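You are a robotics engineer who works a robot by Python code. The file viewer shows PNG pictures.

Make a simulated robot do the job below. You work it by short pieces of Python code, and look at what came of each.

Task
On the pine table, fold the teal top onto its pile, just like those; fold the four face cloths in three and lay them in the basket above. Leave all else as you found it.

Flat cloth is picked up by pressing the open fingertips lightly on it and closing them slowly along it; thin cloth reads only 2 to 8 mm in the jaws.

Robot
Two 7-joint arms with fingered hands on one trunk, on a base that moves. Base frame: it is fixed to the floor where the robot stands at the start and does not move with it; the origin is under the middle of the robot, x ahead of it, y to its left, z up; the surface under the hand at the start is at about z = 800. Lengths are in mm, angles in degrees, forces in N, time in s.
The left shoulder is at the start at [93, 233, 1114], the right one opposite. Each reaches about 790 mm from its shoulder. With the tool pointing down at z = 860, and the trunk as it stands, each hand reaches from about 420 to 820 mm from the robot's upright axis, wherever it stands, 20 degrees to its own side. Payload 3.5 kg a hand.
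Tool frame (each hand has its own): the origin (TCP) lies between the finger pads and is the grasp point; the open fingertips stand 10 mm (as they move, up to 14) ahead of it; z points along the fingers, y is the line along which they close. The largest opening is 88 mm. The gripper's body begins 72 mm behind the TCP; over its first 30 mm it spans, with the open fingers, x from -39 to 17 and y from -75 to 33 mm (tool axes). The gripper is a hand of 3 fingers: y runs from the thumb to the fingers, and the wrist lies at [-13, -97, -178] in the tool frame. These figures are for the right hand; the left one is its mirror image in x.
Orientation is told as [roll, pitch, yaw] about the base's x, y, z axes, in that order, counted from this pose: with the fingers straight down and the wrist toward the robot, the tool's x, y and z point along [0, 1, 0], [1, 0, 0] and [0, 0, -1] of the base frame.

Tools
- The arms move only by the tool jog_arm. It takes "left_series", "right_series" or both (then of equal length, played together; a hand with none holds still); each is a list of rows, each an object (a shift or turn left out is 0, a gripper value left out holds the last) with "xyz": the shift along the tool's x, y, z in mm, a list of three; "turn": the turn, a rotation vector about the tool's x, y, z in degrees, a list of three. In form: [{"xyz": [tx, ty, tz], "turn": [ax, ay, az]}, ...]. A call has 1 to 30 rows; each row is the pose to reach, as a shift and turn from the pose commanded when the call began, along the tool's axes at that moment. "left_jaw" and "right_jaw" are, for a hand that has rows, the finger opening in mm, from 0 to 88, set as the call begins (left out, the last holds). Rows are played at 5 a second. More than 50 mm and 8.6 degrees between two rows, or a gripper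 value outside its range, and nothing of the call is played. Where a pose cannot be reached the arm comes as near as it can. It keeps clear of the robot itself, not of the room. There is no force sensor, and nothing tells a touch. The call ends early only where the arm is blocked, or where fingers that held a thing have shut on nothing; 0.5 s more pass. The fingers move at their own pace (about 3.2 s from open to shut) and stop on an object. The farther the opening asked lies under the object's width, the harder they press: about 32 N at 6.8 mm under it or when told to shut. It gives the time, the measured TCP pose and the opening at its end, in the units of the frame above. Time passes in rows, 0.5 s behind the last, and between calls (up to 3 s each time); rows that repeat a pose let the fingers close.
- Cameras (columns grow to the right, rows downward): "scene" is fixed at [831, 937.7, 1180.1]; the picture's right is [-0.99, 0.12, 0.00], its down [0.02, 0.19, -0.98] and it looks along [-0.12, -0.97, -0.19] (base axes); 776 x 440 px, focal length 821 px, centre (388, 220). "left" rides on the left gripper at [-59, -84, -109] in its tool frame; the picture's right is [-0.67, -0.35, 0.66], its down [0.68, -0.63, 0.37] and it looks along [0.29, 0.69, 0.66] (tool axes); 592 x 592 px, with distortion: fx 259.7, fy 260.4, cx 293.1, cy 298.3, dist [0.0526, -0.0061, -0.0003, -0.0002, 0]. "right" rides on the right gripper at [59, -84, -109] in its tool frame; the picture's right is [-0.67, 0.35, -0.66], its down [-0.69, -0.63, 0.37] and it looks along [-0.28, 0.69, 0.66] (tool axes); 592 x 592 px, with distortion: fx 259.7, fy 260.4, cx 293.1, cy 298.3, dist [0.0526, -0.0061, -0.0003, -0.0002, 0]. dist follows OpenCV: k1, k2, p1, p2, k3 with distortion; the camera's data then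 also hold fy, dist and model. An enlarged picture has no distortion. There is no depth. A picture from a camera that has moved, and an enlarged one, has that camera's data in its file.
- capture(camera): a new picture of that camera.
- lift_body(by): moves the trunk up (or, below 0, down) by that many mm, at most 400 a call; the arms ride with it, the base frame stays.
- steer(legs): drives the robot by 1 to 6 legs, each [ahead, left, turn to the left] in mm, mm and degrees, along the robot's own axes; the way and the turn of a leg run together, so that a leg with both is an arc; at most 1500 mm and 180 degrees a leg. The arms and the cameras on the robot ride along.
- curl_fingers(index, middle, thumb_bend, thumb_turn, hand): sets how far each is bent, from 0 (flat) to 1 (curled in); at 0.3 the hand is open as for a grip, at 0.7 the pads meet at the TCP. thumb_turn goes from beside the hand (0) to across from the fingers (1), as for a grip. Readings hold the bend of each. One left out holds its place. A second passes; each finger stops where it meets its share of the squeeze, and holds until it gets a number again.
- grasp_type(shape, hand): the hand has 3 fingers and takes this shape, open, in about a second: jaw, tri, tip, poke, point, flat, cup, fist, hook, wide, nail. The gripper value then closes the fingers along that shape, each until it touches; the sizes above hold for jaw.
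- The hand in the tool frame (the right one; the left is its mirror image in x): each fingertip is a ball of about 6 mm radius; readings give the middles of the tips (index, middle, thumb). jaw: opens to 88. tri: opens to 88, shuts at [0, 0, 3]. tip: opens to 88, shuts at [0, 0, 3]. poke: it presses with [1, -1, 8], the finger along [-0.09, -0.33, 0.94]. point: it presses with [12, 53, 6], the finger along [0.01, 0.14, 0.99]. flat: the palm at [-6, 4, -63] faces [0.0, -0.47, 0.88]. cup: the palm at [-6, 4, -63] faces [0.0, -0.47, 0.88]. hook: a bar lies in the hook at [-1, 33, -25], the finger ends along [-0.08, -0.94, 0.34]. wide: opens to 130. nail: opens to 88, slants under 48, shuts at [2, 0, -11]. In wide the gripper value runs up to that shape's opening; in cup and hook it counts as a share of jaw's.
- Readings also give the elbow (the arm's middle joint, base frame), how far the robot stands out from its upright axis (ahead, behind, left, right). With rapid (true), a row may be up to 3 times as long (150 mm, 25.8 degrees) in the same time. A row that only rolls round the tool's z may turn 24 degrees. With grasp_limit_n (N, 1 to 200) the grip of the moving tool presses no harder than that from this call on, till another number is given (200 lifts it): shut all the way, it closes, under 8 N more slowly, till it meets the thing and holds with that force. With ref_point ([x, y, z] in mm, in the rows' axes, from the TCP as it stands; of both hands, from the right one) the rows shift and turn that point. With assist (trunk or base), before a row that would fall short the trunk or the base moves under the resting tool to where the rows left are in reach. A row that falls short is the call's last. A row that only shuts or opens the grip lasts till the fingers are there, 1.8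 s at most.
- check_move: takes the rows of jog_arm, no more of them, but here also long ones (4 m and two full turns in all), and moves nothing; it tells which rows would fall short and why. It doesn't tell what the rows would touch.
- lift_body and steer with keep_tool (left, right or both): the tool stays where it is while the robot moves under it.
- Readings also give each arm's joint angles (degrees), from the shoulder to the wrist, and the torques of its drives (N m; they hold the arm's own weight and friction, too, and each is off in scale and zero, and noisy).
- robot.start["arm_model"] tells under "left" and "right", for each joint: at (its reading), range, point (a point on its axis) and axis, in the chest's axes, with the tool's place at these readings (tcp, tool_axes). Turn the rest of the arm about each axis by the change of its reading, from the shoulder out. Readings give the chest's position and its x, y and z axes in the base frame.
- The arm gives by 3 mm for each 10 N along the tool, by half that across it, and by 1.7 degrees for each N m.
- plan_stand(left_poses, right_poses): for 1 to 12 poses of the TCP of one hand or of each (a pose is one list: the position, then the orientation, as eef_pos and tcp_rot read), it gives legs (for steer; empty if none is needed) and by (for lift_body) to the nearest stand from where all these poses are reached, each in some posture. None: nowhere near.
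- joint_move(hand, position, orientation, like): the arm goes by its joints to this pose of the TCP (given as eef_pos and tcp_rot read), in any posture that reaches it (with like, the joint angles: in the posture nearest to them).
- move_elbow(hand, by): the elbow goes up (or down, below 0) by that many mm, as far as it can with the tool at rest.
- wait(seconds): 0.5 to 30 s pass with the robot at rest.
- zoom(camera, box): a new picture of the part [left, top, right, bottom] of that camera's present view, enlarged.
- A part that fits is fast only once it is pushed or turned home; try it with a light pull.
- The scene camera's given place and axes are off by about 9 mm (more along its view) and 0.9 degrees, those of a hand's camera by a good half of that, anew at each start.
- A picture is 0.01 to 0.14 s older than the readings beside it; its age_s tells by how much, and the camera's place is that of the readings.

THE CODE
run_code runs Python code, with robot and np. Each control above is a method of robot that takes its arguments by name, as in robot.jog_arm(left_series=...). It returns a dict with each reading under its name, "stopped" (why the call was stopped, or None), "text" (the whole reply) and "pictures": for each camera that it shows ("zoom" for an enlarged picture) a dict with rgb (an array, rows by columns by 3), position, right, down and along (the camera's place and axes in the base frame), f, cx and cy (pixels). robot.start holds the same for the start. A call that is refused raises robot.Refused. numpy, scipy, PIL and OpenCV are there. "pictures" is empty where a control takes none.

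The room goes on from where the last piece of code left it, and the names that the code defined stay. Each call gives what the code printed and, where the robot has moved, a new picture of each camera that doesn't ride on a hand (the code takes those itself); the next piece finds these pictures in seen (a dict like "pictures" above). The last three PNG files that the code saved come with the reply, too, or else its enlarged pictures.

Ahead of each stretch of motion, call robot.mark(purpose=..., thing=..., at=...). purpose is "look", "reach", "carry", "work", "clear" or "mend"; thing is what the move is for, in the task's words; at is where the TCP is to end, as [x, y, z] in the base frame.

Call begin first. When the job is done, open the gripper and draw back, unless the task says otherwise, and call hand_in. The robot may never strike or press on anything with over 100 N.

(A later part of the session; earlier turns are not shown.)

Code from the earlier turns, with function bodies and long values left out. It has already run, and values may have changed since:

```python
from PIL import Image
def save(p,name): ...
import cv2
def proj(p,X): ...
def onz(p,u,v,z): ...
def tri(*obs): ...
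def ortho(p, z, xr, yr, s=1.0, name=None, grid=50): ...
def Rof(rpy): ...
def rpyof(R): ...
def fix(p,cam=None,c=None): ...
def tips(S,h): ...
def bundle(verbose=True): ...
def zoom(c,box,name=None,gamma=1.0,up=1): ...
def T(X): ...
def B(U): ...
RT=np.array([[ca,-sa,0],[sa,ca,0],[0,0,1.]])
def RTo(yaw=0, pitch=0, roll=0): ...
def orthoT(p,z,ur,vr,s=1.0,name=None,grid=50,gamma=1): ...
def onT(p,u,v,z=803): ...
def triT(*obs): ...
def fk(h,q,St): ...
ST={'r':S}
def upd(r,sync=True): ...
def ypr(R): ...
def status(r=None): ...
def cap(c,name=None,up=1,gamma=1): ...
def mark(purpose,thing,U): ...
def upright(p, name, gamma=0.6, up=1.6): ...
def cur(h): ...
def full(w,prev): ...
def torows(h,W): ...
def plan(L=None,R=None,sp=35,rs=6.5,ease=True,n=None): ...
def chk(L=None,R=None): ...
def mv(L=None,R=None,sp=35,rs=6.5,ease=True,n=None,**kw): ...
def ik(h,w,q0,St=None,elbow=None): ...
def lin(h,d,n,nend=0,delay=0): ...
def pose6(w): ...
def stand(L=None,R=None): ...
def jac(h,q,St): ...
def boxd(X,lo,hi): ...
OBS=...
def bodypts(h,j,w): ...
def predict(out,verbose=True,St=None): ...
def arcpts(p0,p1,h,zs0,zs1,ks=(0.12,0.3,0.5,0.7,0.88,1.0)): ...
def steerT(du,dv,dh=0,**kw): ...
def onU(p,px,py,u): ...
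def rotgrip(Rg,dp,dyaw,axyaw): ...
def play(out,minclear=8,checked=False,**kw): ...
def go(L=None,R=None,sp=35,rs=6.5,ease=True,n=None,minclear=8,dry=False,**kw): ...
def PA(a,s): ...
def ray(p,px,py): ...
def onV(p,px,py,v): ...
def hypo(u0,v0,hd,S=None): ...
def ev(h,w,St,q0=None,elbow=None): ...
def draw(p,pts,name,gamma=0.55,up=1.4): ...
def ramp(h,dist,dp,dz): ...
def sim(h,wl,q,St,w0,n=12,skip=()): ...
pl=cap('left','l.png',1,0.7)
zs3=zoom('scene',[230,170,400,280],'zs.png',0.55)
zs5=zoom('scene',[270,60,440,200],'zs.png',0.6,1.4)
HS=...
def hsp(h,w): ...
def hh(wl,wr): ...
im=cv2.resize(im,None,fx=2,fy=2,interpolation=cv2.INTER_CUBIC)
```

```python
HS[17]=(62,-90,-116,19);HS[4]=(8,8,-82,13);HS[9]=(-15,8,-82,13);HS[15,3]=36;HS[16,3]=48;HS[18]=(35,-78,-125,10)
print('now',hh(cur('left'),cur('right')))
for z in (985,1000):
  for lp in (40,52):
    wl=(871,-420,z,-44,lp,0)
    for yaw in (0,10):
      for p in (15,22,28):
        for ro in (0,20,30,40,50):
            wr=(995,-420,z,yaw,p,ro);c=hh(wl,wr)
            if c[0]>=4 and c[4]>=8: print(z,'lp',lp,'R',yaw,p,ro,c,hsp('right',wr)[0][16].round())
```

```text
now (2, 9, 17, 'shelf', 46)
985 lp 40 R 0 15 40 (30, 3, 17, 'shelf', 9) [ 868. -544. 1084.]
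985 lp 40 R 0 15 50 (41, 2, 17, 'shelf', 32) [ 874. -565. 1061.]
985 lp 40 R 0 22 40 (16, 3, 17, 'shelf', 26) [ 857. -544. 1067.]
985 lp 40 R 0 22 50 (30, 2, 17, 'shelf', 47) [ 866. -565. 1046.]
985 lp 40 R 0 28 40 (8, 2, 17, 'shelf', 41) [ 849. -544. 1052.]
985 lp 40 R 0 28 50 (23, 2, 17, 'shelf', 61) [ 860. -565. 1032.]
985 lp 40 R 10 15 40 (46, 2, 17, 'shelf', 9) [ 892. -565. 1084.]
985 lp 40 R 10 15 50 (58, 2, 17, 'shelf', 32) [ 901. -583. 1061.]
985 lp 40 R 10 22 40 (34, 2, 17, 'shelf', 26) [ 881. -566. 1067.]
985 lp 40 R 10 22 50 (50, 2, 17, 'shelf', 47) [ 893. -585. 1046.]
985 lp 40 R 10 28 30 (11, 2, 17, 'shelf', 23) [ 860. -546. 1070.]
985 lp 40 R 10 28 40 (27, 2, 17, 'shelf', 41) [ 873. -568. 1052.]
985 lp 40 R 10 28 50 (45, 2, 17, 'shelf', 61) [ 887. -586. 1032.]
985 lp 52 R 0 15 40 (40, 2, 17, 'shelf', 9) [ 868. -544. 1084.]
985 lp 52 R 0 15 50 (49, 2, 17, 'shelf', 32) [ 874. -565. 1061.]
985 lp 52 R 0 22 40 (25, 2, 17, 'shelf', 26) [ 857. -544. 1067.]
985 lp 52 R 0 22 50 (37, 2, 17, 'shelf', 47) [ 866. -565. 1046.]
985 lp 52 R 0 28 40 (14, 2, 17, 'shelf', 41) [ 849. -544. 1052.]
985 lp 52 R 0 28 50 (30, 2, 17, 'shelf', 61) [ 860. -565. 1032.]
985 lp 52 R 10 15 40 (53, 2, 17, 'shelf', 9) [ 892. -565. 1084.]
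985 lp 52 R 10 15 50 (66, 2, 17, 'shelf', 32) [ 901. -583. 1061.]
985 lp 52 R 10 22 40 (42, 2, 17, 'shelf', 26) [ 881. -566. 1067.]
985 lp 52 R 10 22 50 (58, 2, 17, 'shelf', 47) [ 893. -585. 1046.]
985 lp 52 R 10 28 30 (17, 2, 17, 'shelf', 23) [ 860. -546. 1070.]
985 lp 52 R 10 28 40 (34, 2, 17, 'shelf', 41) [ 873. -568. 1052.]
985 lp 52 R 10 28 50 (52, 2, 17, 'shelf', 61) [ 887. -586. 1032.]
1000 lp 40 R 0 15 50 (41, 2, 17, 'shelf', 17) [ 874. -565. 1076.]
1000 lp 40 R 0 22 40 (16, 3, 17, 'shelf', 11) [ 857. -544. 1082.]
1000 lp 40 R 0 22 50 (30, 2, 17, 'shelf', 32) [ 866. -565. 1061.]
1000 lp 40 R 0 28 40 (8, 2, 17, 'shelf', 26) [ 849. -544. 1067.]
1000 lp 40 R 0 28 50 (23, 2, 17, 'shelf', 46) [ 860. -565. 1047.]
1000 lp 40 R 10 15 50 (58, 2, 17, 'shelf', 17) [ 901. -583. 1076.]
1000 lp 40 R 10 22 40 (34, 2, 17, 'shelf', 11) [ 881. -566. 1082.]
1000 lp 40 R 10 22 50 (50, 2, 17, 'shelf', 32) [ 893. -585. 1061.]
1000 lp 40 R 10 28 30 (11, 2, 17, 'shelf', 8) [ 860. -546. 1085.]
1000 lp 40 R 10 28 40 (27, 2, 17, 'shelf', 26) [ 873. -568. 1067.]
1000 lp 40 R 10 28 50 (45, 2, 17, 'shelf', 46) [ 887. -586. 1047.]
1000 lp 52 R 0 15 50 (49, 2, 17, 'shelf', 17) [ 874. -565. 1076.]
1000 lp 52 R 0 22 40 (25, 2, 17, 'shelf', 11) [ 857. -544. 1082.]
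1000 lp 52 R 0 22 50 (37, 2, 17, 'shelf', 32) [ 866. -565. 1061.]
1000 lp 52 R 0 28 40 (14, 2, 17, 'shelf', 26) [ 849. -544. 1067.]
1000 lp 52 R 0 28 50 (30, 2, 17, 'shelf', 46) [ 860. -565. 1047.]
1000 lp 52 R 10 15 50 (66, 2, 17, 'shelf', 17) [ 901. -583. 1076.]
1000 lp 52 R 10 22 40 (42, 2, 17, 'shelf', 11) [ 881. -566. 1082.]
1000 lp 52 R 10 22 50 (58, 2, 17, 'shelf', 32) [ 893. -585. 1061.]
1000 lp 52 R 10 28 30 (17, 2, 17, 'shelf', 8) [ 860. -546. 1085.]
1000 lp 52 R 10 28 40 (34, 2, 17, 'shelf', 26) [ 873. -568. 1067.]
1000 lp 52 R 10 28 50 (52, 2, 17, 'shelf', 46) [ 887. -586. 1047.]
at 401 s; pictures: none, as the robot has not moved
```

```python
S0=ST['r']
L1=[(870,-492,926,-44,48,0),(870,-476,945,-44,53,0),(870,-440,968,-43,53,0),(871,-408,980,-42,53,0),(871,-404,1006,-42,53,0)]
R1=[(995,-492,926,0,18,6),(995,-476,945,0,16,24),(995,-440,968,0,20,40),(995,-408,980,-1,24,44),(995,-404,1006,-2,25,46)]
o=go(L=L1,R=R1,sp=12,rs=4,dry=True)
print([hh(a,b) for a,b in zip(o['left'],o['right'])])
ql,wl=sim('left',L1,S0['left_joint angles'],S0,cur('left'));qr,wr=sim('right',R1,S0['right_joint angles'],S0,cur('right'))
S1=hypo(156.3,-258.2-50,0.2);d=np.array([0,-50,0,0,0,0])
L2=[(871,-458,990,-44,53,0),(871,-505,975,-46,53,0),(870,-555,935,-48,50,0),(869,-582,872,-48,46,0)]
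R2=[(995,-458,990,-2,25,45),(995,-505,975,-2,21,40),(995,-555,935,-2,15,20),(995,-582,872,-2,12,0)]
q_=ql;w_=wl+d
for w in L2: q_,w_=sim('left',[w],q_,S1,w_)
q_=qr;w_=wr+d
for w in R2: q_,w_=sim('right',[w],q_,S1,w_)
print([hh(a,b) for a,b in zip(L2,R2)])
```

```text
left clear {'shelf': 55, 'table': 103, 'rust': 71, 'rust2': 71, 'teal': 89} end elbow [ 598.   -6. 1026.] q [113  34 -75  78  17 -30  95] lim 35 err 0
right clear {'wall': 40, 'rail': 28, 'shelf': 22, 'back': 56, 'rust': 106, 'teal': 119} end elbow [ 576. -603. 1039.] q [112  52 -78  46 142 -29  11] lim 20 err 0
[(1, 9, 17, 'shelf', 42), (3, 9, 17, 'shelf', 38), (6, 9, 17, 'shelf', 33), (9, 8, 17, 'shelf', 29), (10, 8, 17, 'shelf', 26), (13, 8, 17, 'shelf', 24), (18, 8, 17, 'shelf', 23), (24, 8, 17, 'shelf', 23), (28, 8, 17, 'shelf', 24), (31, 3, 17, 'shelf', 27), (31, 2, 17, 'shelf', 32), (30, 2, 17, 'shelf', 36), (29, 2, 17, 'shelf', 39), (27, 2, 17, 'shelf', 42), (25, 2, 17, 'shelf', 44), (24, 2, 17, 'shelf', 43), (24, 2, 17, 'shelf', 39), (23, 2, 17, 'shelf', 32), (23, 2, 17, 'shelf', 24)]
left [ 871. -404. 1006.  -42.   53.    0.] {'shelf': 55, 'rust': 71, 'rust2': 71, 'teal': 89} elbow [ 598.   -6. 1025.] q [113  34 -75  78  17 -30  94] lim 34 err 0
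right [ 995. -404. 1006.   -2.   25.   46.] {'wall': 39, 'rail': 27, 'shelf': 23, 'back': 56} elbow [ 576. -603. 1038.] q [112  52 -77  46 141 -29  12] lim 21 err 0
left [ 871. -458.  990.  -44.   53.    0.] {'shelf': 57} elbow [ 599.  -57. 1012.] q [111  33 -74  77  13 -27  94] lim 56 err 0
left [ 871. -505.  975.  -46.   53.    0.] {'shelf': 73} elbow [ 600. -102.  999.] q [111  25 -74  67   9 -24  93] lim 47 err 0
left [ 870. -555.  935.  -48.   50.    0.] {'rust': 76, 'rust2': 70} elbow [ 590. -158.  986.] q [112  14 -76  53   8 -17  92] lim 36 err 0
left [ 869. -582.  872.  -48.   46.    0.] {'table': 65, 'rust': 29, 'rust2': 17, 'teal': 42} elbow [ 571. -204.  959.] q [109   3 -78  38   5 -11  90] lim 26 err 0
right [ 995. -458.  990.   -2.   25.   45.] {'wall': -12, 'rail': 30, 'shelf': 25, 'back': 62} elbow [ 575. -658. 1032.] q [110  52 -78  48 140 -27  11] lim 23 err 0
right [ 995. -505.  975.   -2.   21.   40.] {'wall': -21, 'rail': 29, 'shelf': 33, 'back': 60} elbow [ 571. -666. 1036.] q [111  54 -80  44 141 -35  13] lim 23 err 0
right [ 995. -555.  935.   -2.   15.   20.] {'wall': -21, 'rail': 16, 'shelf': 25, 'back': 56} elbow [ 572. -656. 1058.] q [117  53 -96  42 130 -40  24] lim 24 err 0
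right [ 995. -582.  872.   -2.   12.    0.] {'wall': -9, 'rail': 16, 'shelf': 28, 'back': 53, 'teal': 83} elbow [ 580. -632. 1057.] q [ 120   48 -113   43  114  -40   38] lim 34 err 0
[(22, 2, 17, 'shelf', 38), (25, 2, 17, 'shelf', 33), (21, 8, 17, 'shelf', 26), (22, 9, 17, 'shelf', 67)]
at 401 s; pictures: scene
```

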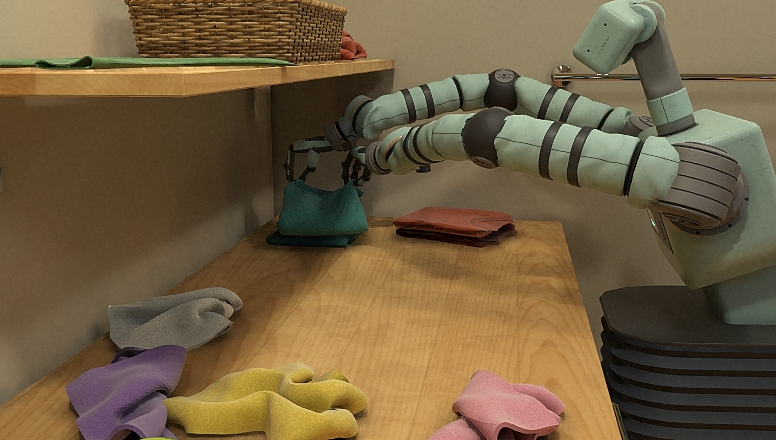

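```python
def ride(w,b0,b1):
    a=np.radians(b1[2]-b0[2]);Rz=np.array([[np.cos(a),-np.sin(a)],[np.sin(a),np.cos(a)]])
    w=np.array(w,float);w[:2]=np.array(b1[:2])+Rz@(w[:2]-np.array(b0[:2]));w[3]+=b1[2]-b0[2];return w
b0=(156.3,-258.2,0.2)
for b1 in ((156.3,-258.2,-3.8),(156.3,-278,-1.8),(156.3,-283,0.2)):
    print('base',b1);S1=hypo(*b1)
    q_=ql;w_=ride(wl,b0,b1);print(w_.round())
    for w in L2[::3]: q_,w_=sim('left',[w],q_,S1,w_)
    q_=qr;w_=ride(wr,b0,b1);print(w_.round())
    for w in R2: q_,w_=sim('right',[w],q_,S1,w_)
```

```text
base (156.3, -258.2, -3.8)
[ 859. -453. 1006.  -46.   53.    0.]
left [ 871. -458.  990.  -44.   53.    0.] {'shelf': 57} elbow [ 616.  -49. 1011.] q [111  32 -74  75  14 -31  95] lim 54 err 0
left [ 869. -582.  872.  -48.   46.    0.] {'shelf': 81, 'table': 65, 'rust': 29, 'rust2': 17, 'teal': 42} elbow [ 556. -217.  960.] q [112  -4 -79  23   4  -7  91] lim 18 err 0
[ 983. -462. 1006.   -6.   25.   46.]
right [ 995. -458.  990.   -2.   25.   45.] {'wall': 15, 'rail': 29, 'shelf': 25, 'back': 62} elbow [ 568. -595. 1020.] q [109  43 -68  31 147 -40   0] lim 16 err 0
right [ 995. -505.  975.   -2.   21.   40.] {'wall': 42, 'rail': 55, 'shelf': 33, 'back': 60} elbow [ 573. -574. 1026.] q [111  40 -68  15 149 -52  -1] lim 13 err 0
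right [ 995. -555.  935.   -2.   15.   20.] {'wall': 41, 'rail': 60, 'shelf': 25, 'back': 56} elbow [ 578. -549. 1029.] q [114  40 -82  15 137 -53   7] lim 9 err 4
right [ 995. -582.  872.   -2.   12.    0.] {'wall': 46, 'rail': 72, 'shelf': 28, 'back': 53, 'rust': 86, 'teal': 83} elbow [ 582. -532. 1004.] q [112  31 -93   5 127 -51   7] lim 2 err 3
base (156.3, -278, -1.8)
[ 865. -449. 1006.  -44.   53.    0.]
left [ 871. -458.  990.  -44.   53.    0.] {'shelf': 57} elbow [ 608.  -52. 1011.] q [111  32 -74  75  14 -29  94] lim 54 err 0
left [ 869. -582.  872.  -48.   46.    0.] {'shelf': 81, 'table': 65, 'rust': 29, 'rust2': 17, 'teal': 42} elbow [ 561. -212.  960.] q [111  -2 -78  28   4  -8  91] lim 21 err 0
[ 989. -453. 1006.   -4.   25.   46.]
right [ 995. -458.  990.   -2.   25.   45.] {'wall': 8, 'rail': 30, 'shelf': 25, 'back': 62} elbow [ 570. -627. 1024.] q [109  49 -72  40 144 -33   5] lim 20 err 0
right [ 995. -505.  975.   -2.   21.   40.] {'wall': 14, 'rail': 40, 'shelf': 33, 'back': 60} elbow [ 569. -629. 1028.] q [110  49 -74  34 145 -42   7] lim 19 err 0
right [ 995. -555.  935.   -2.   15.   20.] {'wall': 14, 'rail': 32, 'shelf': 25, 'back': 56} elbow [ 570. -619. 1043.] q [115  48 -89  31 133 -46  16] lim 20 err 0
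right [ 995. -582.  872.   -2.   12.    0.] {'wall': 25, 'rail': 33, 'shelf': 28, 'back': 53, 'teal': 83} elbow [ 576. -604. 1038.] q [ 116   45 -105   34  117  -43   28] lim 29 err 0
base (156.3, -283, 0.2)
[ 871. -429. 1006.  -42.   53.    0.]
left [ 871. -458.  990.  -44.   53.    0.] {'shelf': 57} elbow [ 600.  -56. 1012.] q [112  29 -74  72  13 -27  94] lim 51 err 0
left [ 869. -582.  872.  -48.   46.    0.] {'shelf': 81, 'table': 65, 'rust': 29, 'rust2': 17, 'teal': 42} elbow [ 537. -236.  959.] q [113  -9 -79  16   3   0  89] lim 13 err 0
[ 995. -429. 1006.   -2.   25.   46.]
right [ 995. -458.  990.   -2.   25.   45.] {'wall': 3, 'rail': 37, 'shelf': 25, 'back': 62} elbow [ 572. -641. 1027.] q [108  54 -74  46 142 -30   8] lim 21 err 0
right [ 995. -505.  975.   -2.   21.   40.] {'wall': -1, 'rail': 35, 'shelf': 33, 'back': 60} elbow [ 569. -646. 1031.] q [109  55 -76  41 143 -39   9] lim 20 err 0
right [ 995. -555.  935.   -2.   15.   20.] {'wall': -1, 'rail': 24, 'shelf': 25, 'back': 56} elbow [ 570. -637. 1051.] q [115  54 -92  39 131 -43  20] lim 21 err 0
right [ 995. -582.  872.   -2.   12.    0.] {'wall': 8, 'rail': 24, 'shelf': 28, 'back': 53, 'teal': 83} elbow [ 578. -618. 1050.] q [ 117   50 -108   41  115  -41   33] lim 34 err 0
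at 401 s; pictures: none, as the robot has not moved
```

```python
mark('mend','folded teal top',[933,-404,1006])
r=go(L=L1,R=R1,sp=12,rs=4)
pl=cap('left','l.png',1,0.7);pr=cap('right','r.png',1,0.7)
zs3=zoom('scene',[230,90,430,270],'zs.png',0.55,1.5)
```

```text
left clear {'shelf': 55, 'table': 103, 'rust': 71, 'rust2': 71, 'teal': 89} end elbow [ 598.   -6. 1026.] q [113  34 -75  78  17 -30  95] lim 35 err 0
right clear {'wall': 40, 'rail': 28, 'shelf': 22, 'back': 56, 'rust': 106, 'teal': 119} end elbow [ 576. -603. 1039.] q [112  52 -78  46 142 -29  11] lim 20 err 0
t 406.0 stopped None base [ 156.2 -258.1] 0.2 chest [ 237.4 -261.8  987.6] bow 21.1 travel [-83.0, 372.0] out [870.0, 250.0, 320.0, 410.0]
  left [ 870.8 -404.7 1006.6] [-41.8  52.9  -0.1] w 0.0 elbow [ 594.9   -4.2 1028. ] q [114  35 -74  79  18 -32  94]
  right [ 994.3 -404.  1005.9] [-1.6 24.9 45.8] w 0.0 elbow [ 571.  -606.5 1040. ] q [111  52 -76  48 138 -29  14]
at 407 s; pictures: scene, l.png, r.png, zs.png
```

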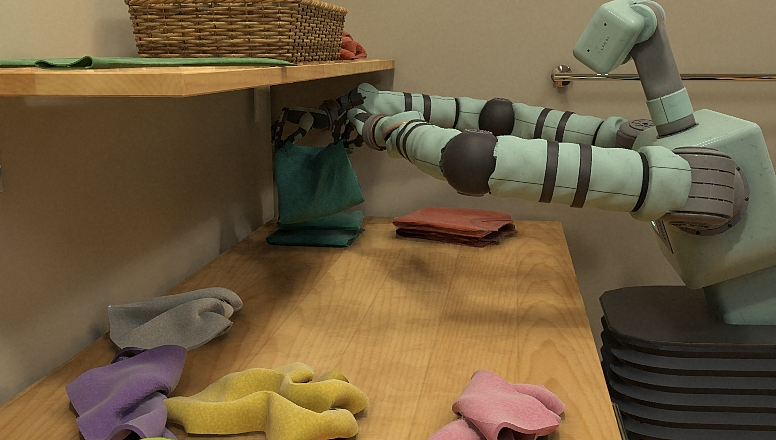

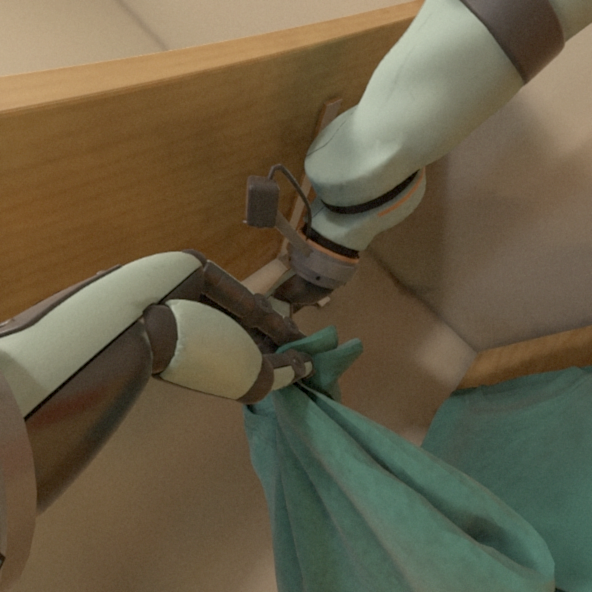

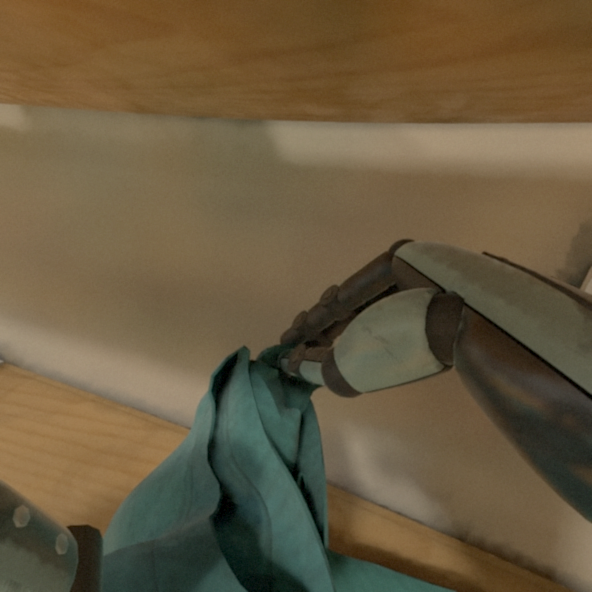

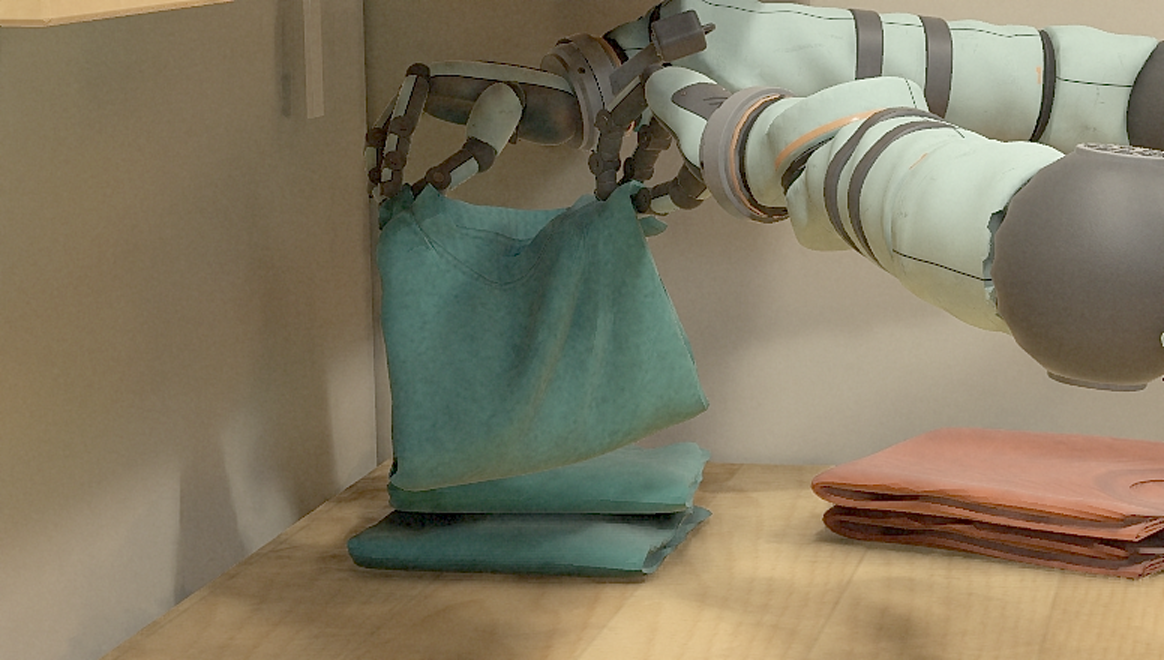

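```python
for px,py,v in ((400,490,-400),(705,408,-410),(550,468,-400),(390,498,-440),(686,510,-440),(348,545,-378),(648,572,-378),(710,455,-600),(697,443,-585)):
    print(px,py,onV(zs3,px/1.5,py/1.5,v))
print('far right of upper',onT(pl,455,392,835),onT(pl,580,367,835),'near fold corner',triT((zs3,705/1.5,408/1.5),(pl,552,560)))
zs4=zoom('scene',[255,195,385,260],'zs.png',0.5,1.4)
orthoT(pl,838,(800,1080),(-680,-380),3,'ol.png',gamma=0.6)
```

```text
400 490 [ 995.9 -400.   842.2]
705 408 [ 830.8 -410.   890.1]
550 468 [ 913.1 -400.   856.9]
390 498 [1013.3 -440.   828.7]
686 510 [ 846.9 -440.   827.7]
348 545 [1018.9 -378.   816. ]
648 572 [ 855.9 -378.   807.3]
710 455 [ 862.3 -600.   826.3]
697 443 [ 867.4 -585.   836.3]
far right of upper [1024.3 -578.5  835. ] [ 900.6 -596.6  835. ] near fold corner (array([ 831.7, -414.1,  889.4]), [0.2, 0.2])
at 408 s; pictures: zs.png, ol.png
```

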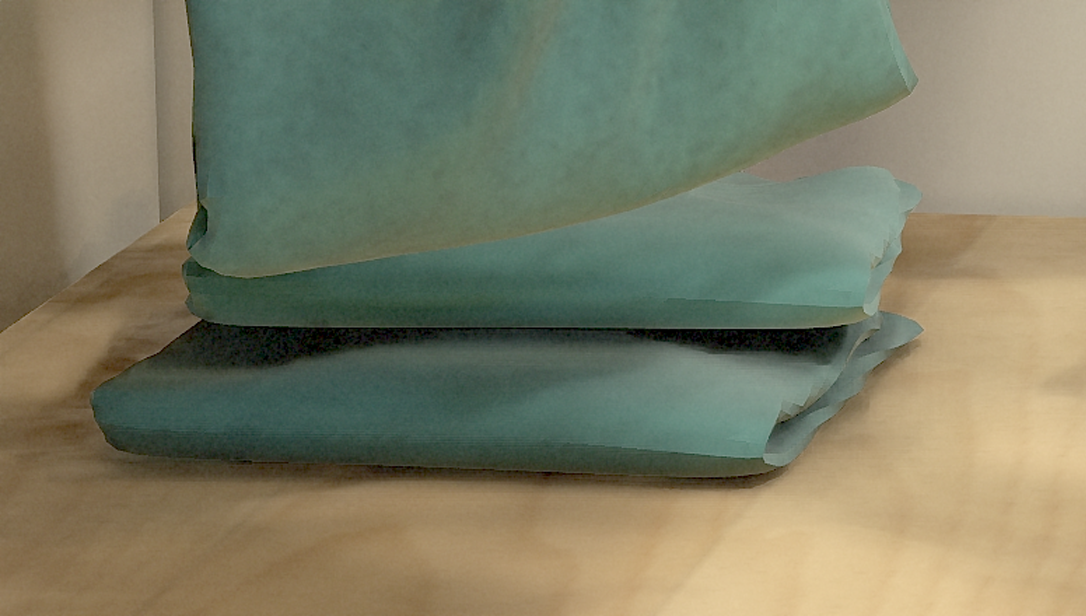

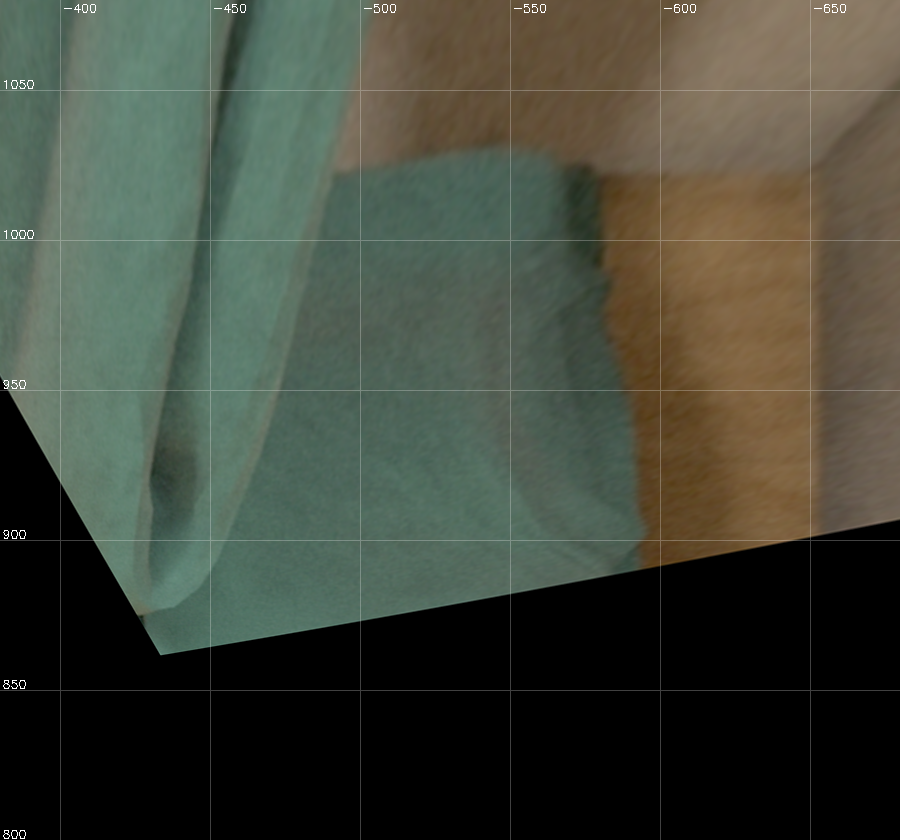

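```python
r=go(L=[(882,-394,990,-41,52,0)],R=[(1003,-386,1013,1,26,47)],sp=9,quiet=True)
print(hh(cur('left'),cur('right')))
b0=(156.2,-258.1,0.2);b1=(156.2,-264,-3.1);S0=ST['r'];S1=hypo(*b1)
for h in ('left','right'):
    w_=ride(cur(h),b0,b1);sim(h,[w_],S0[h+'_joint angles'],S1,w_,n=1)
```

```text
left clear {'shelf': 60} end elbow [ 599.   -3. 1016.] q [112  34 -75  77  16 -30  93] lim 57 err 0
right clear {'wall': 50, 'rail': 55, 'shelf': 21, 'back': 52, 'rust': 104} end elbow [ 589. -571. 1028.] q [110  45 -68  35 144 -37   5] lim 20 err 0
(38, 2, 17, 'shelf', 22)
left [ 873. -441.  990.  -44.   52.   -0.] {'shelf': 71} elbow [ 613.  -35. 1015.] q [111  34 -74  77  16 -30  93] lim 57 err 0
right [ 994. -440. 1013.   -2.   26.   47.] {'wall': 43, 'rail': 50, 'shelf': 21, 'back': 64} elbow [ 570. -601. 1027.] q [110  45 -68  35 143 -37   5] lim 20 err 0
at 409 s; pictures: scene
```

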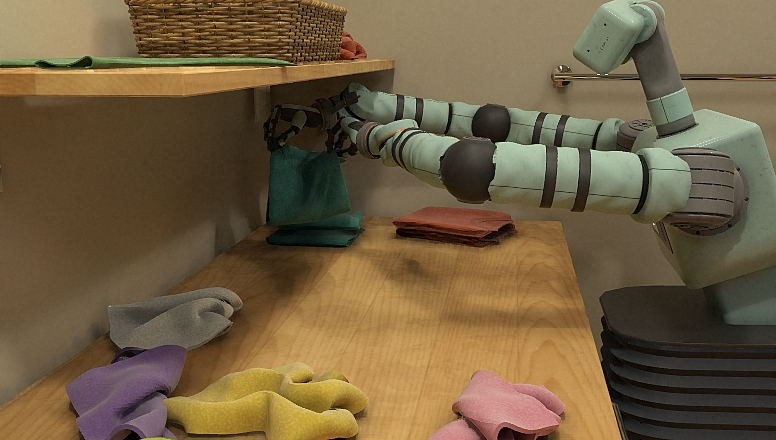

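```python
zs4=zoom('scene',[255,195,385,260],'zs0.png',0.5,1.4)
r=steerT(0,-6,-3.3)
pl=cap('left','l.png',1,0.7)
zs3=zoom('scene',[230,90,430,270],'zs.png',0.55,1.5)
```

```text
t 411.6 stopped None base [ 152.4 -263.3] -3.2 chest [ 237.1 -273.5  987.6] bow 21.1 travel [-83.0, 372.0] out [880.0, 260.0, 320.0, 380.0]
  left [ 872.7 -442.9  990.8] [-44.2  52.1  -0.2] w 0.0 elbow [ 609.1  -33.5 1019. ] q [112  35 -74  78  17 -30  93]
  right [ 994.1 -441.7 1013.2] [-2.3 26.1 47.1] w 0.0 elbow [ 564.2 -608.3 1031. ] q [110  46 -68  38 142 -36   6]
at 412 s; pictures: scene, zs0.png, l.png, zs.png
```

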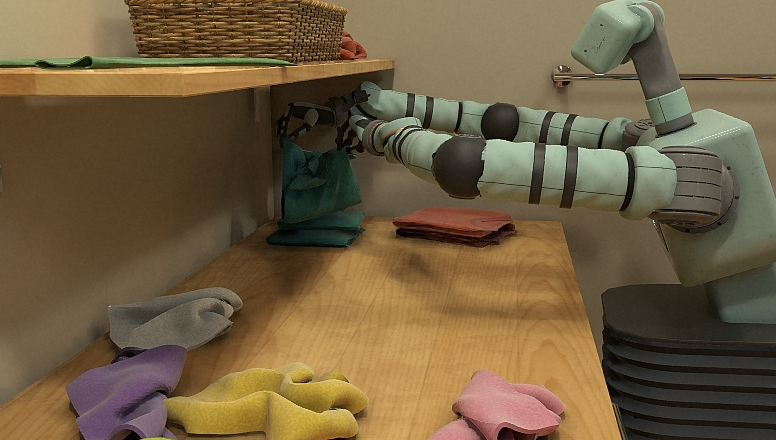

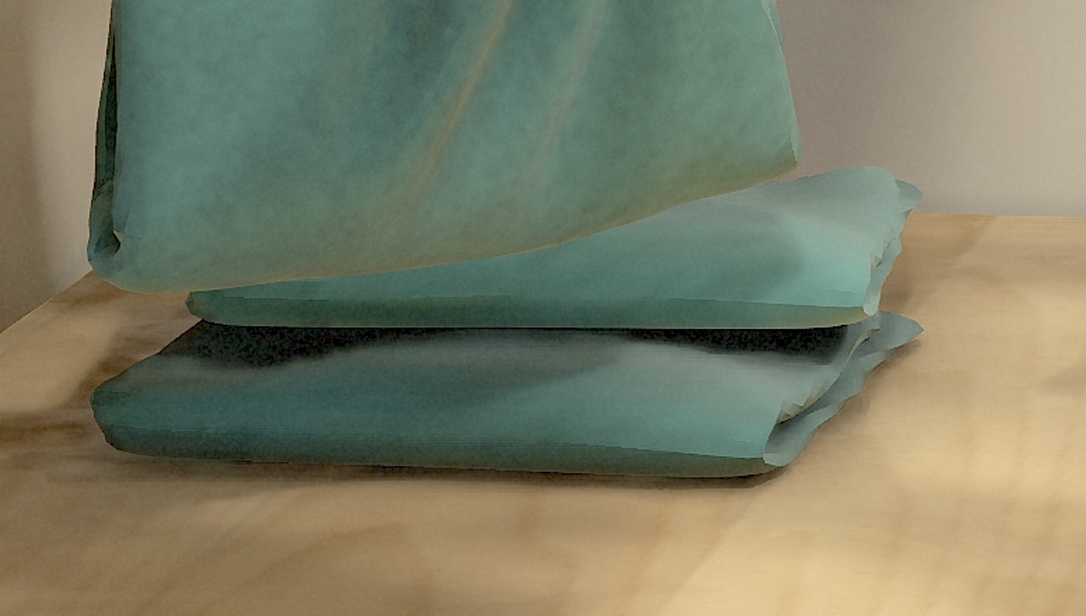

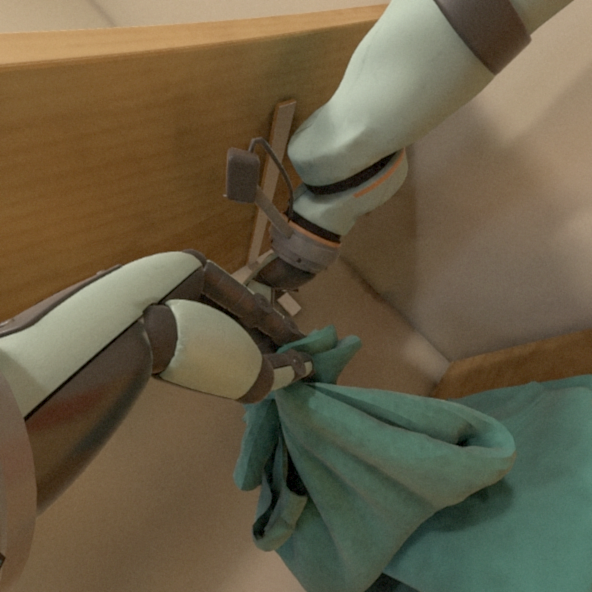

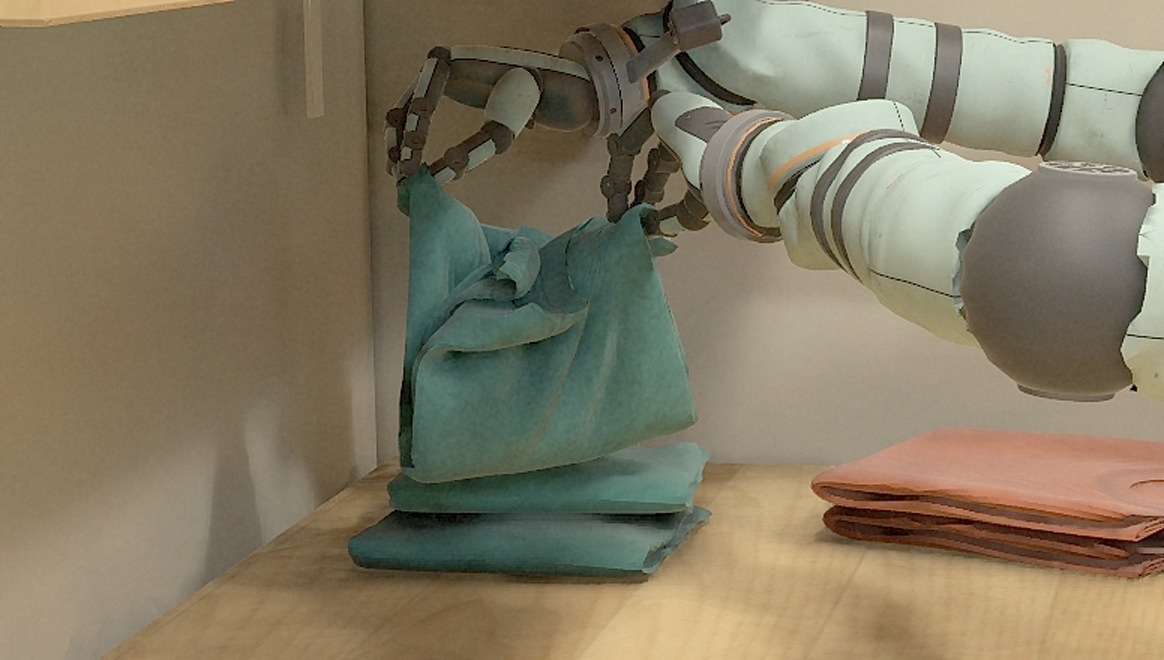

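```python
L2=[(873,-474,973,-45,52,0),(874,-524,946,-47,51,0),(875,-560,906,-48,49,0),(875,-577,872,-48,46,0)]
R2=[(995,-480,1001,-2,27,44),(997,-534,965,-2,24,34),(999,-569,915,-1,20,14),(1000,-582,868,0,19,0)]
o=go(L=L2,R=R2,sp=14,rs=5,dry=True)
print([hh(a,b) for a,b in zip(o['left'],o['right'])])
```

```text
left clear {'shelf': 74, 'table': 65, 'rust': 33, 'rust2': 17, 'teal': 39} end elbow [ 558. -216.  960.] q [111  -4 -78  23   4  -5  90] lim 19 err 0
right clear {'wall': 20, 'rail': 37, 'shelf': 24, 'back': 56, 'table': 119, 'rust': 101, 'rust2': 106, 'teal': 74} end elbow [ 565. -614. 1032.] q [ 114   47 -103   39  108  -31   28] lim 19 err 0
[(39, 2, 17, 'shelf', 24), (40, 2, 17, 'shelf', 26), (41, 2, 17, 'shelf', 28), (42, 2, 17, 'shelf', 30), (42, 2, 17, 'shelf', 33), (40, 3, 17, 'shelf', 35), (37, 3, 17, 'shelf', 36), (33, 3, 17, 'shelf', 39), (29, 3, 17, 'shelf', 40), (25, 3, 17, 'shelf', 42), (22, 3, 17, 'shelf', 44), (16, 8, 17, 'shelf', 48), (11, 8, 17, 'shelf', 55), (6, 8, 17, 'shelf', 63), (4, 8, 17, 'shelf', 72), (1, 9, 17, 'shelf', 80), (-1, 9, 17, 'shelf', 88)]
at 414 s; pictures: scene
```

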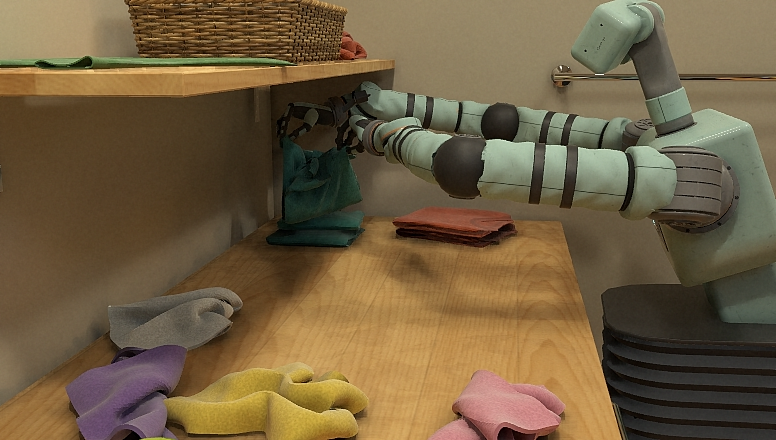

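```python
mark('carry','folded teal top',[938,-580,864])
R2=[(995,-480,1001,-2,27,44),(997,-534,965,-2,23,34),(999,-569,915,-2,18,16),(1000,-583,862,-2,15,3)]
L2[-1]=(875,-577,869,-48,46,0)
r=go(L=L2,R=R2,sp=14,rs=5)
pl=cap('left','l.png',1,0.7);pr=cap('right','r.png',1,0.7)
zs3=zoom('scene',[250,150,420,260],'zs.png',0.55,1.5)
```

```text
left clear {'shelf': 74, 'table': 62, 'rust': 31, 'rust2': 14, 'teal': 37} end elbow [ 556. -218.  957.] q [111  -4 -77  22   3  -5  90] lim 19 err 0
right clear {'wall': 25, 'rail': 43, 'shelf': 24, 'back': 51, 'table': 113, 'rust': 97, 'rust2': 110, 'teal': 77} end elbow [ 573. -596. 1017.] q [111  43 -96  29 117 -40  20] lim 20 err 0
t 419.6 stopped None base [ 152.4 -263.3] -3.2 chest [ 236.2 -273.3  987.3] bow 21.1 travel [-83.0, 372.0] out [890.0, 260.0, 310.0, 380.0]
  left [ 876.2 -575.6  869.2] [-48.3  46.2   0.4] w 0.0 elbow [ 560.9 -207.2  960. ] q [111  -2 -78  27   2  -8  92]
  right [ 999.8 -583.   864.6] [-2.1 15.1  2.8] w 0.0 elbow [ 567.3 -604.4 1020. ] q [111  45 -92  32 110 -41  24]
at 420 s; pictures: scene, l.png, r.png, zs.png
```

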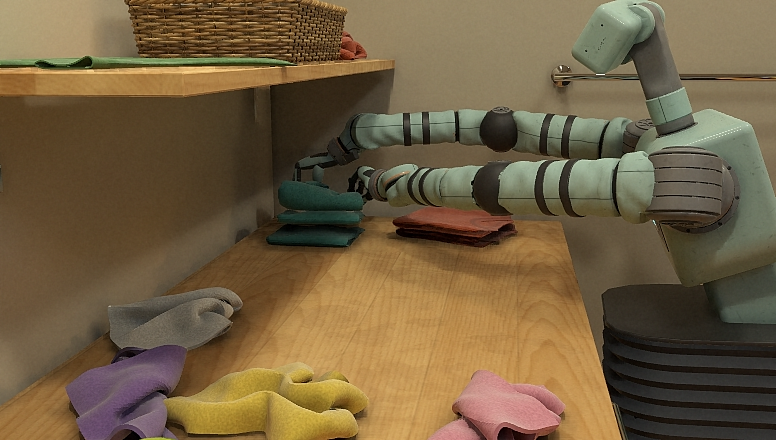

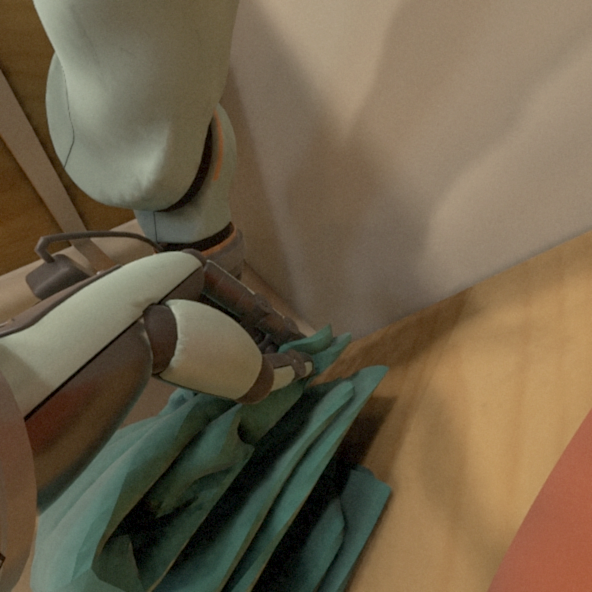

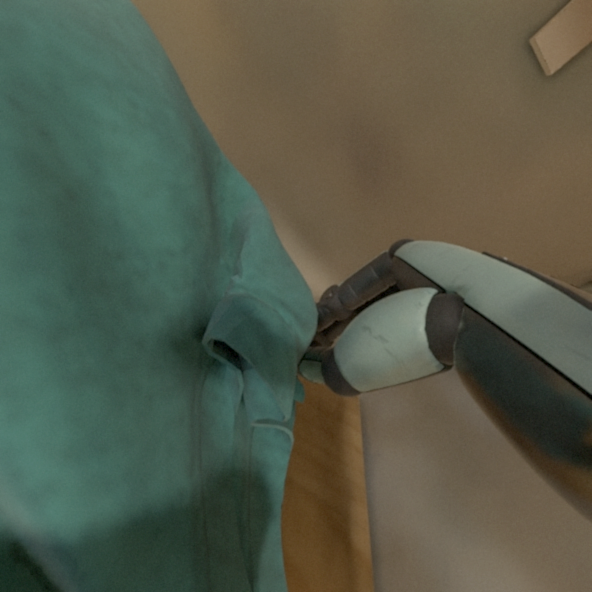

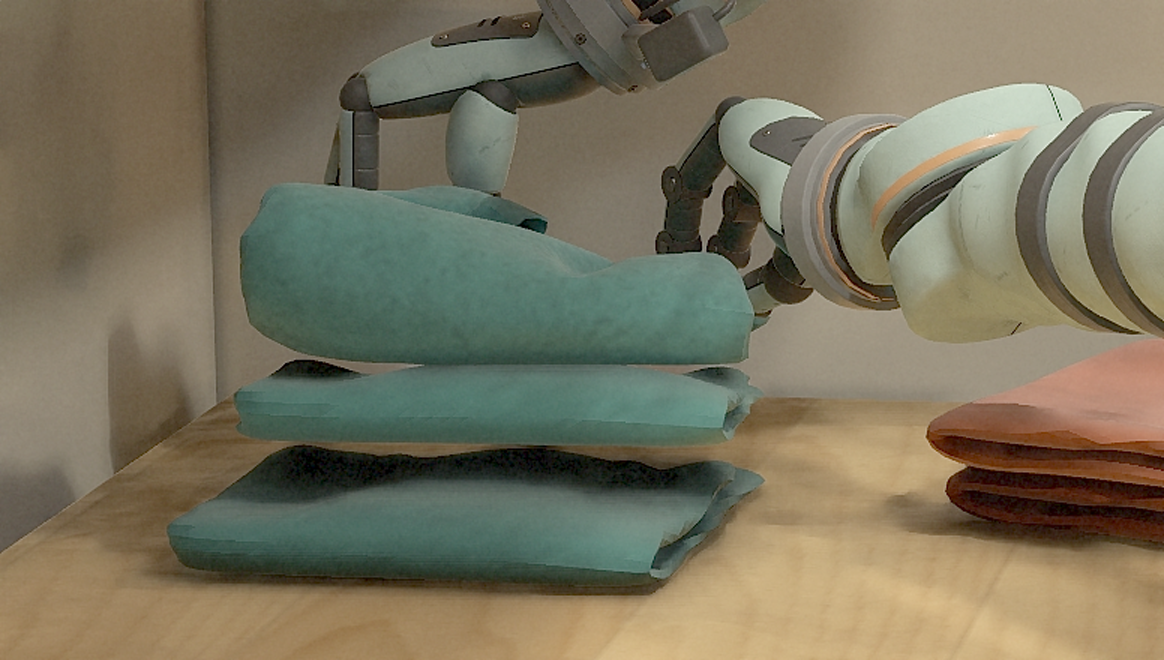

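```python
mark('clear','folded teal top',[985,-622,892])
r=play({'left':lin('left',[-5,6,3],3,2),'right':lin('right',[4,-2,8],3,2)},lj=22,rj=18,quiet=True)
L=[(858,-568,885,-48,46,0),(820,-500,925,-48,40,0),(770,-400,935,-48,28,0)]
R=[(1002,-606,874,-2,15,2),(992,-620,886,-2,14,0),(975,-622,892,-2,12,0)]
o=go(L=L,R=R,sp=[12,25,30],dry=True);print([hh(a,b)[0] for a,b in zip(o['left'],o['right'])])
```

```text
left clear {'table': 69, 'rust': 31, 'rust2': 21, 'teal': 48} end elbow [5.850e+02 1.000e+00 1.114e+03] q [131  46 -97 100  54 -35  87] lim 26 err 0
right clear {'wall': 11, 'rail': 26, 'shelf': 47, 'back': 48, 'rust': 90, 'rust2': 109, 'teal': 88} end elbow [ 556. -633. 1040.] q [113  52 -92  38 111 -48  25] lim 15 err 0
[12, 12, 14, 19, 39, 62, 85, 108, 130, 149]
at 423 s; pictures: scene
```

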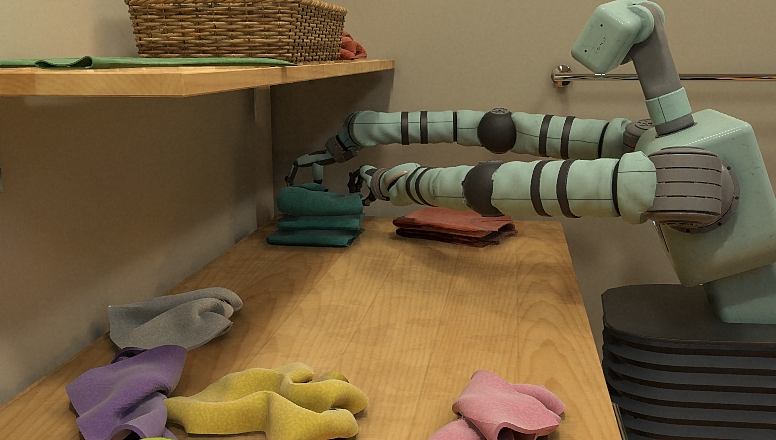

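```python
R=[(1002,-604,874,-2,15,2),(992,-616,886,-2,13,0),(975,-618,892,-2,8.5,0)]
r=go(L=L,R=R,sp=[12,25,30])
pl=cap('left','l.png',1,0.7);pr=cap('right','r.png',1,0.7)
zs3=zoom('scene',[250,150,420,260],'zs.png',0.55,1.5)
```

```text
left clear {'table': 70, 'rust': 31, 'rust2': 22, 'teal': 48} end elbow [5.850e+02 1.000e+00 1.114e+03] q [131  46 -97 100  54 -35  87] lim 26 err 0
right clear {'wall': 35, 'rail': 41, 'shelf': 39, 'back': 48, 'rust': 90, 'rust2': 109, 'teal': 88} end elbow [ 566. -609. 1034.] q [113  47 -89  28 115 -55  20] lim 16 err 0
t 425.8 stopped None base [ 152.4 -263.3] -3.2 chest [ 236.9 -273.1  987.7] bow 21.1 travel [-83.0, 372.0] out [880.0, 260.0, 350.0, 400.0]
  left [ 770.  -399.8  934.5] [-47.8  28.   -0. ] w 22.9 elbow [ 5.764e+02 -9.000e-01  1.128e+03] q [ 134   46 -101  101   52  -34   91]
  right [ 974.  -617.6  891.8] [-2.   8.4  0. ] w 18.3 elbow [ 558.6 -618.2 1041. ] q [114  49 -89  32 114 -55  23]
at 426 s; pictures: scene, l.png, r.png, zs.png
```

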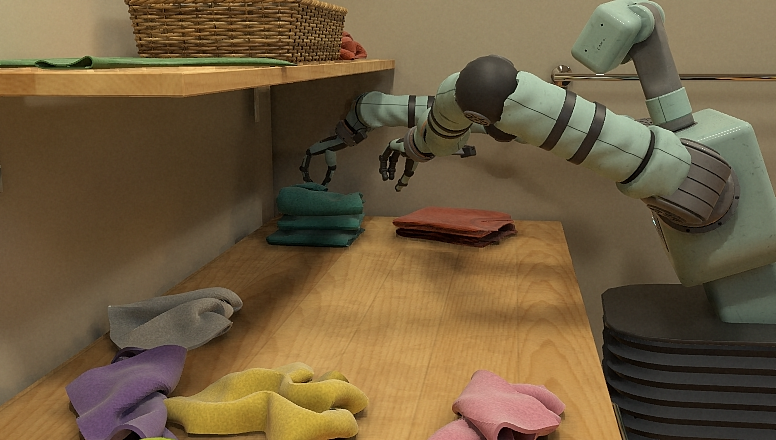

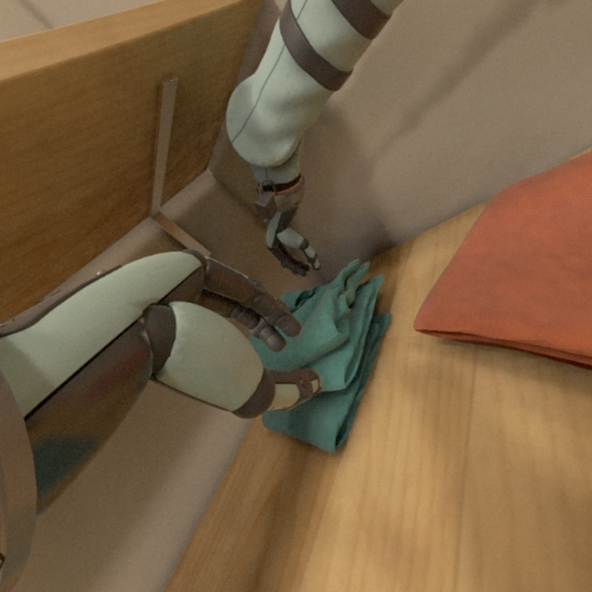

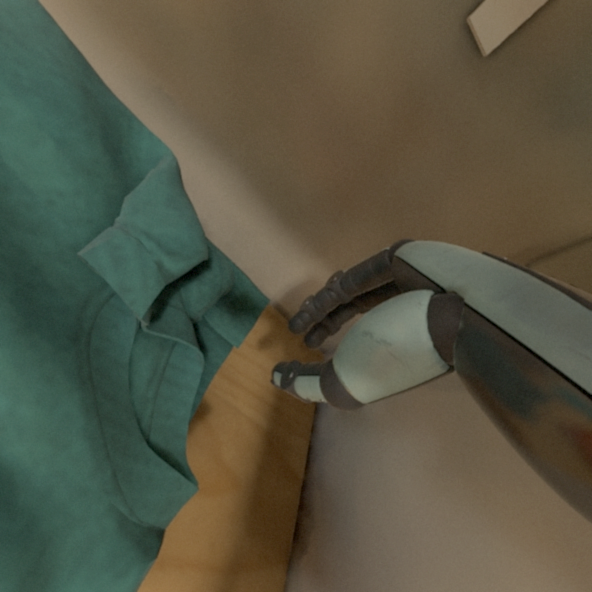

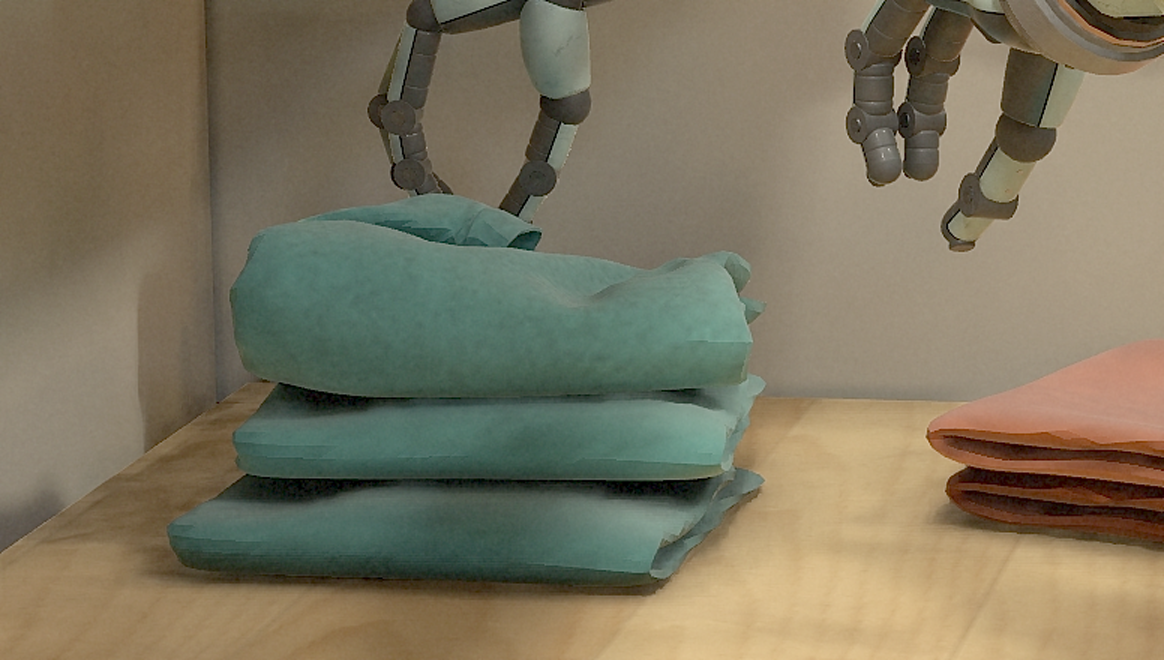

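```python
zl=zoom('left',[240,240,460,460],'zl.png',0.5,1.6)
orthoT(pr,865,(820,1080),(-680,-420),3.5,'or.png',gamma=0.6)
zs4=zoom('scene',[255,175,385,255],'zs.png',0.5,1.6)
```

```text
at 426 s; pictures: zl.png, or.png, zs.png
```

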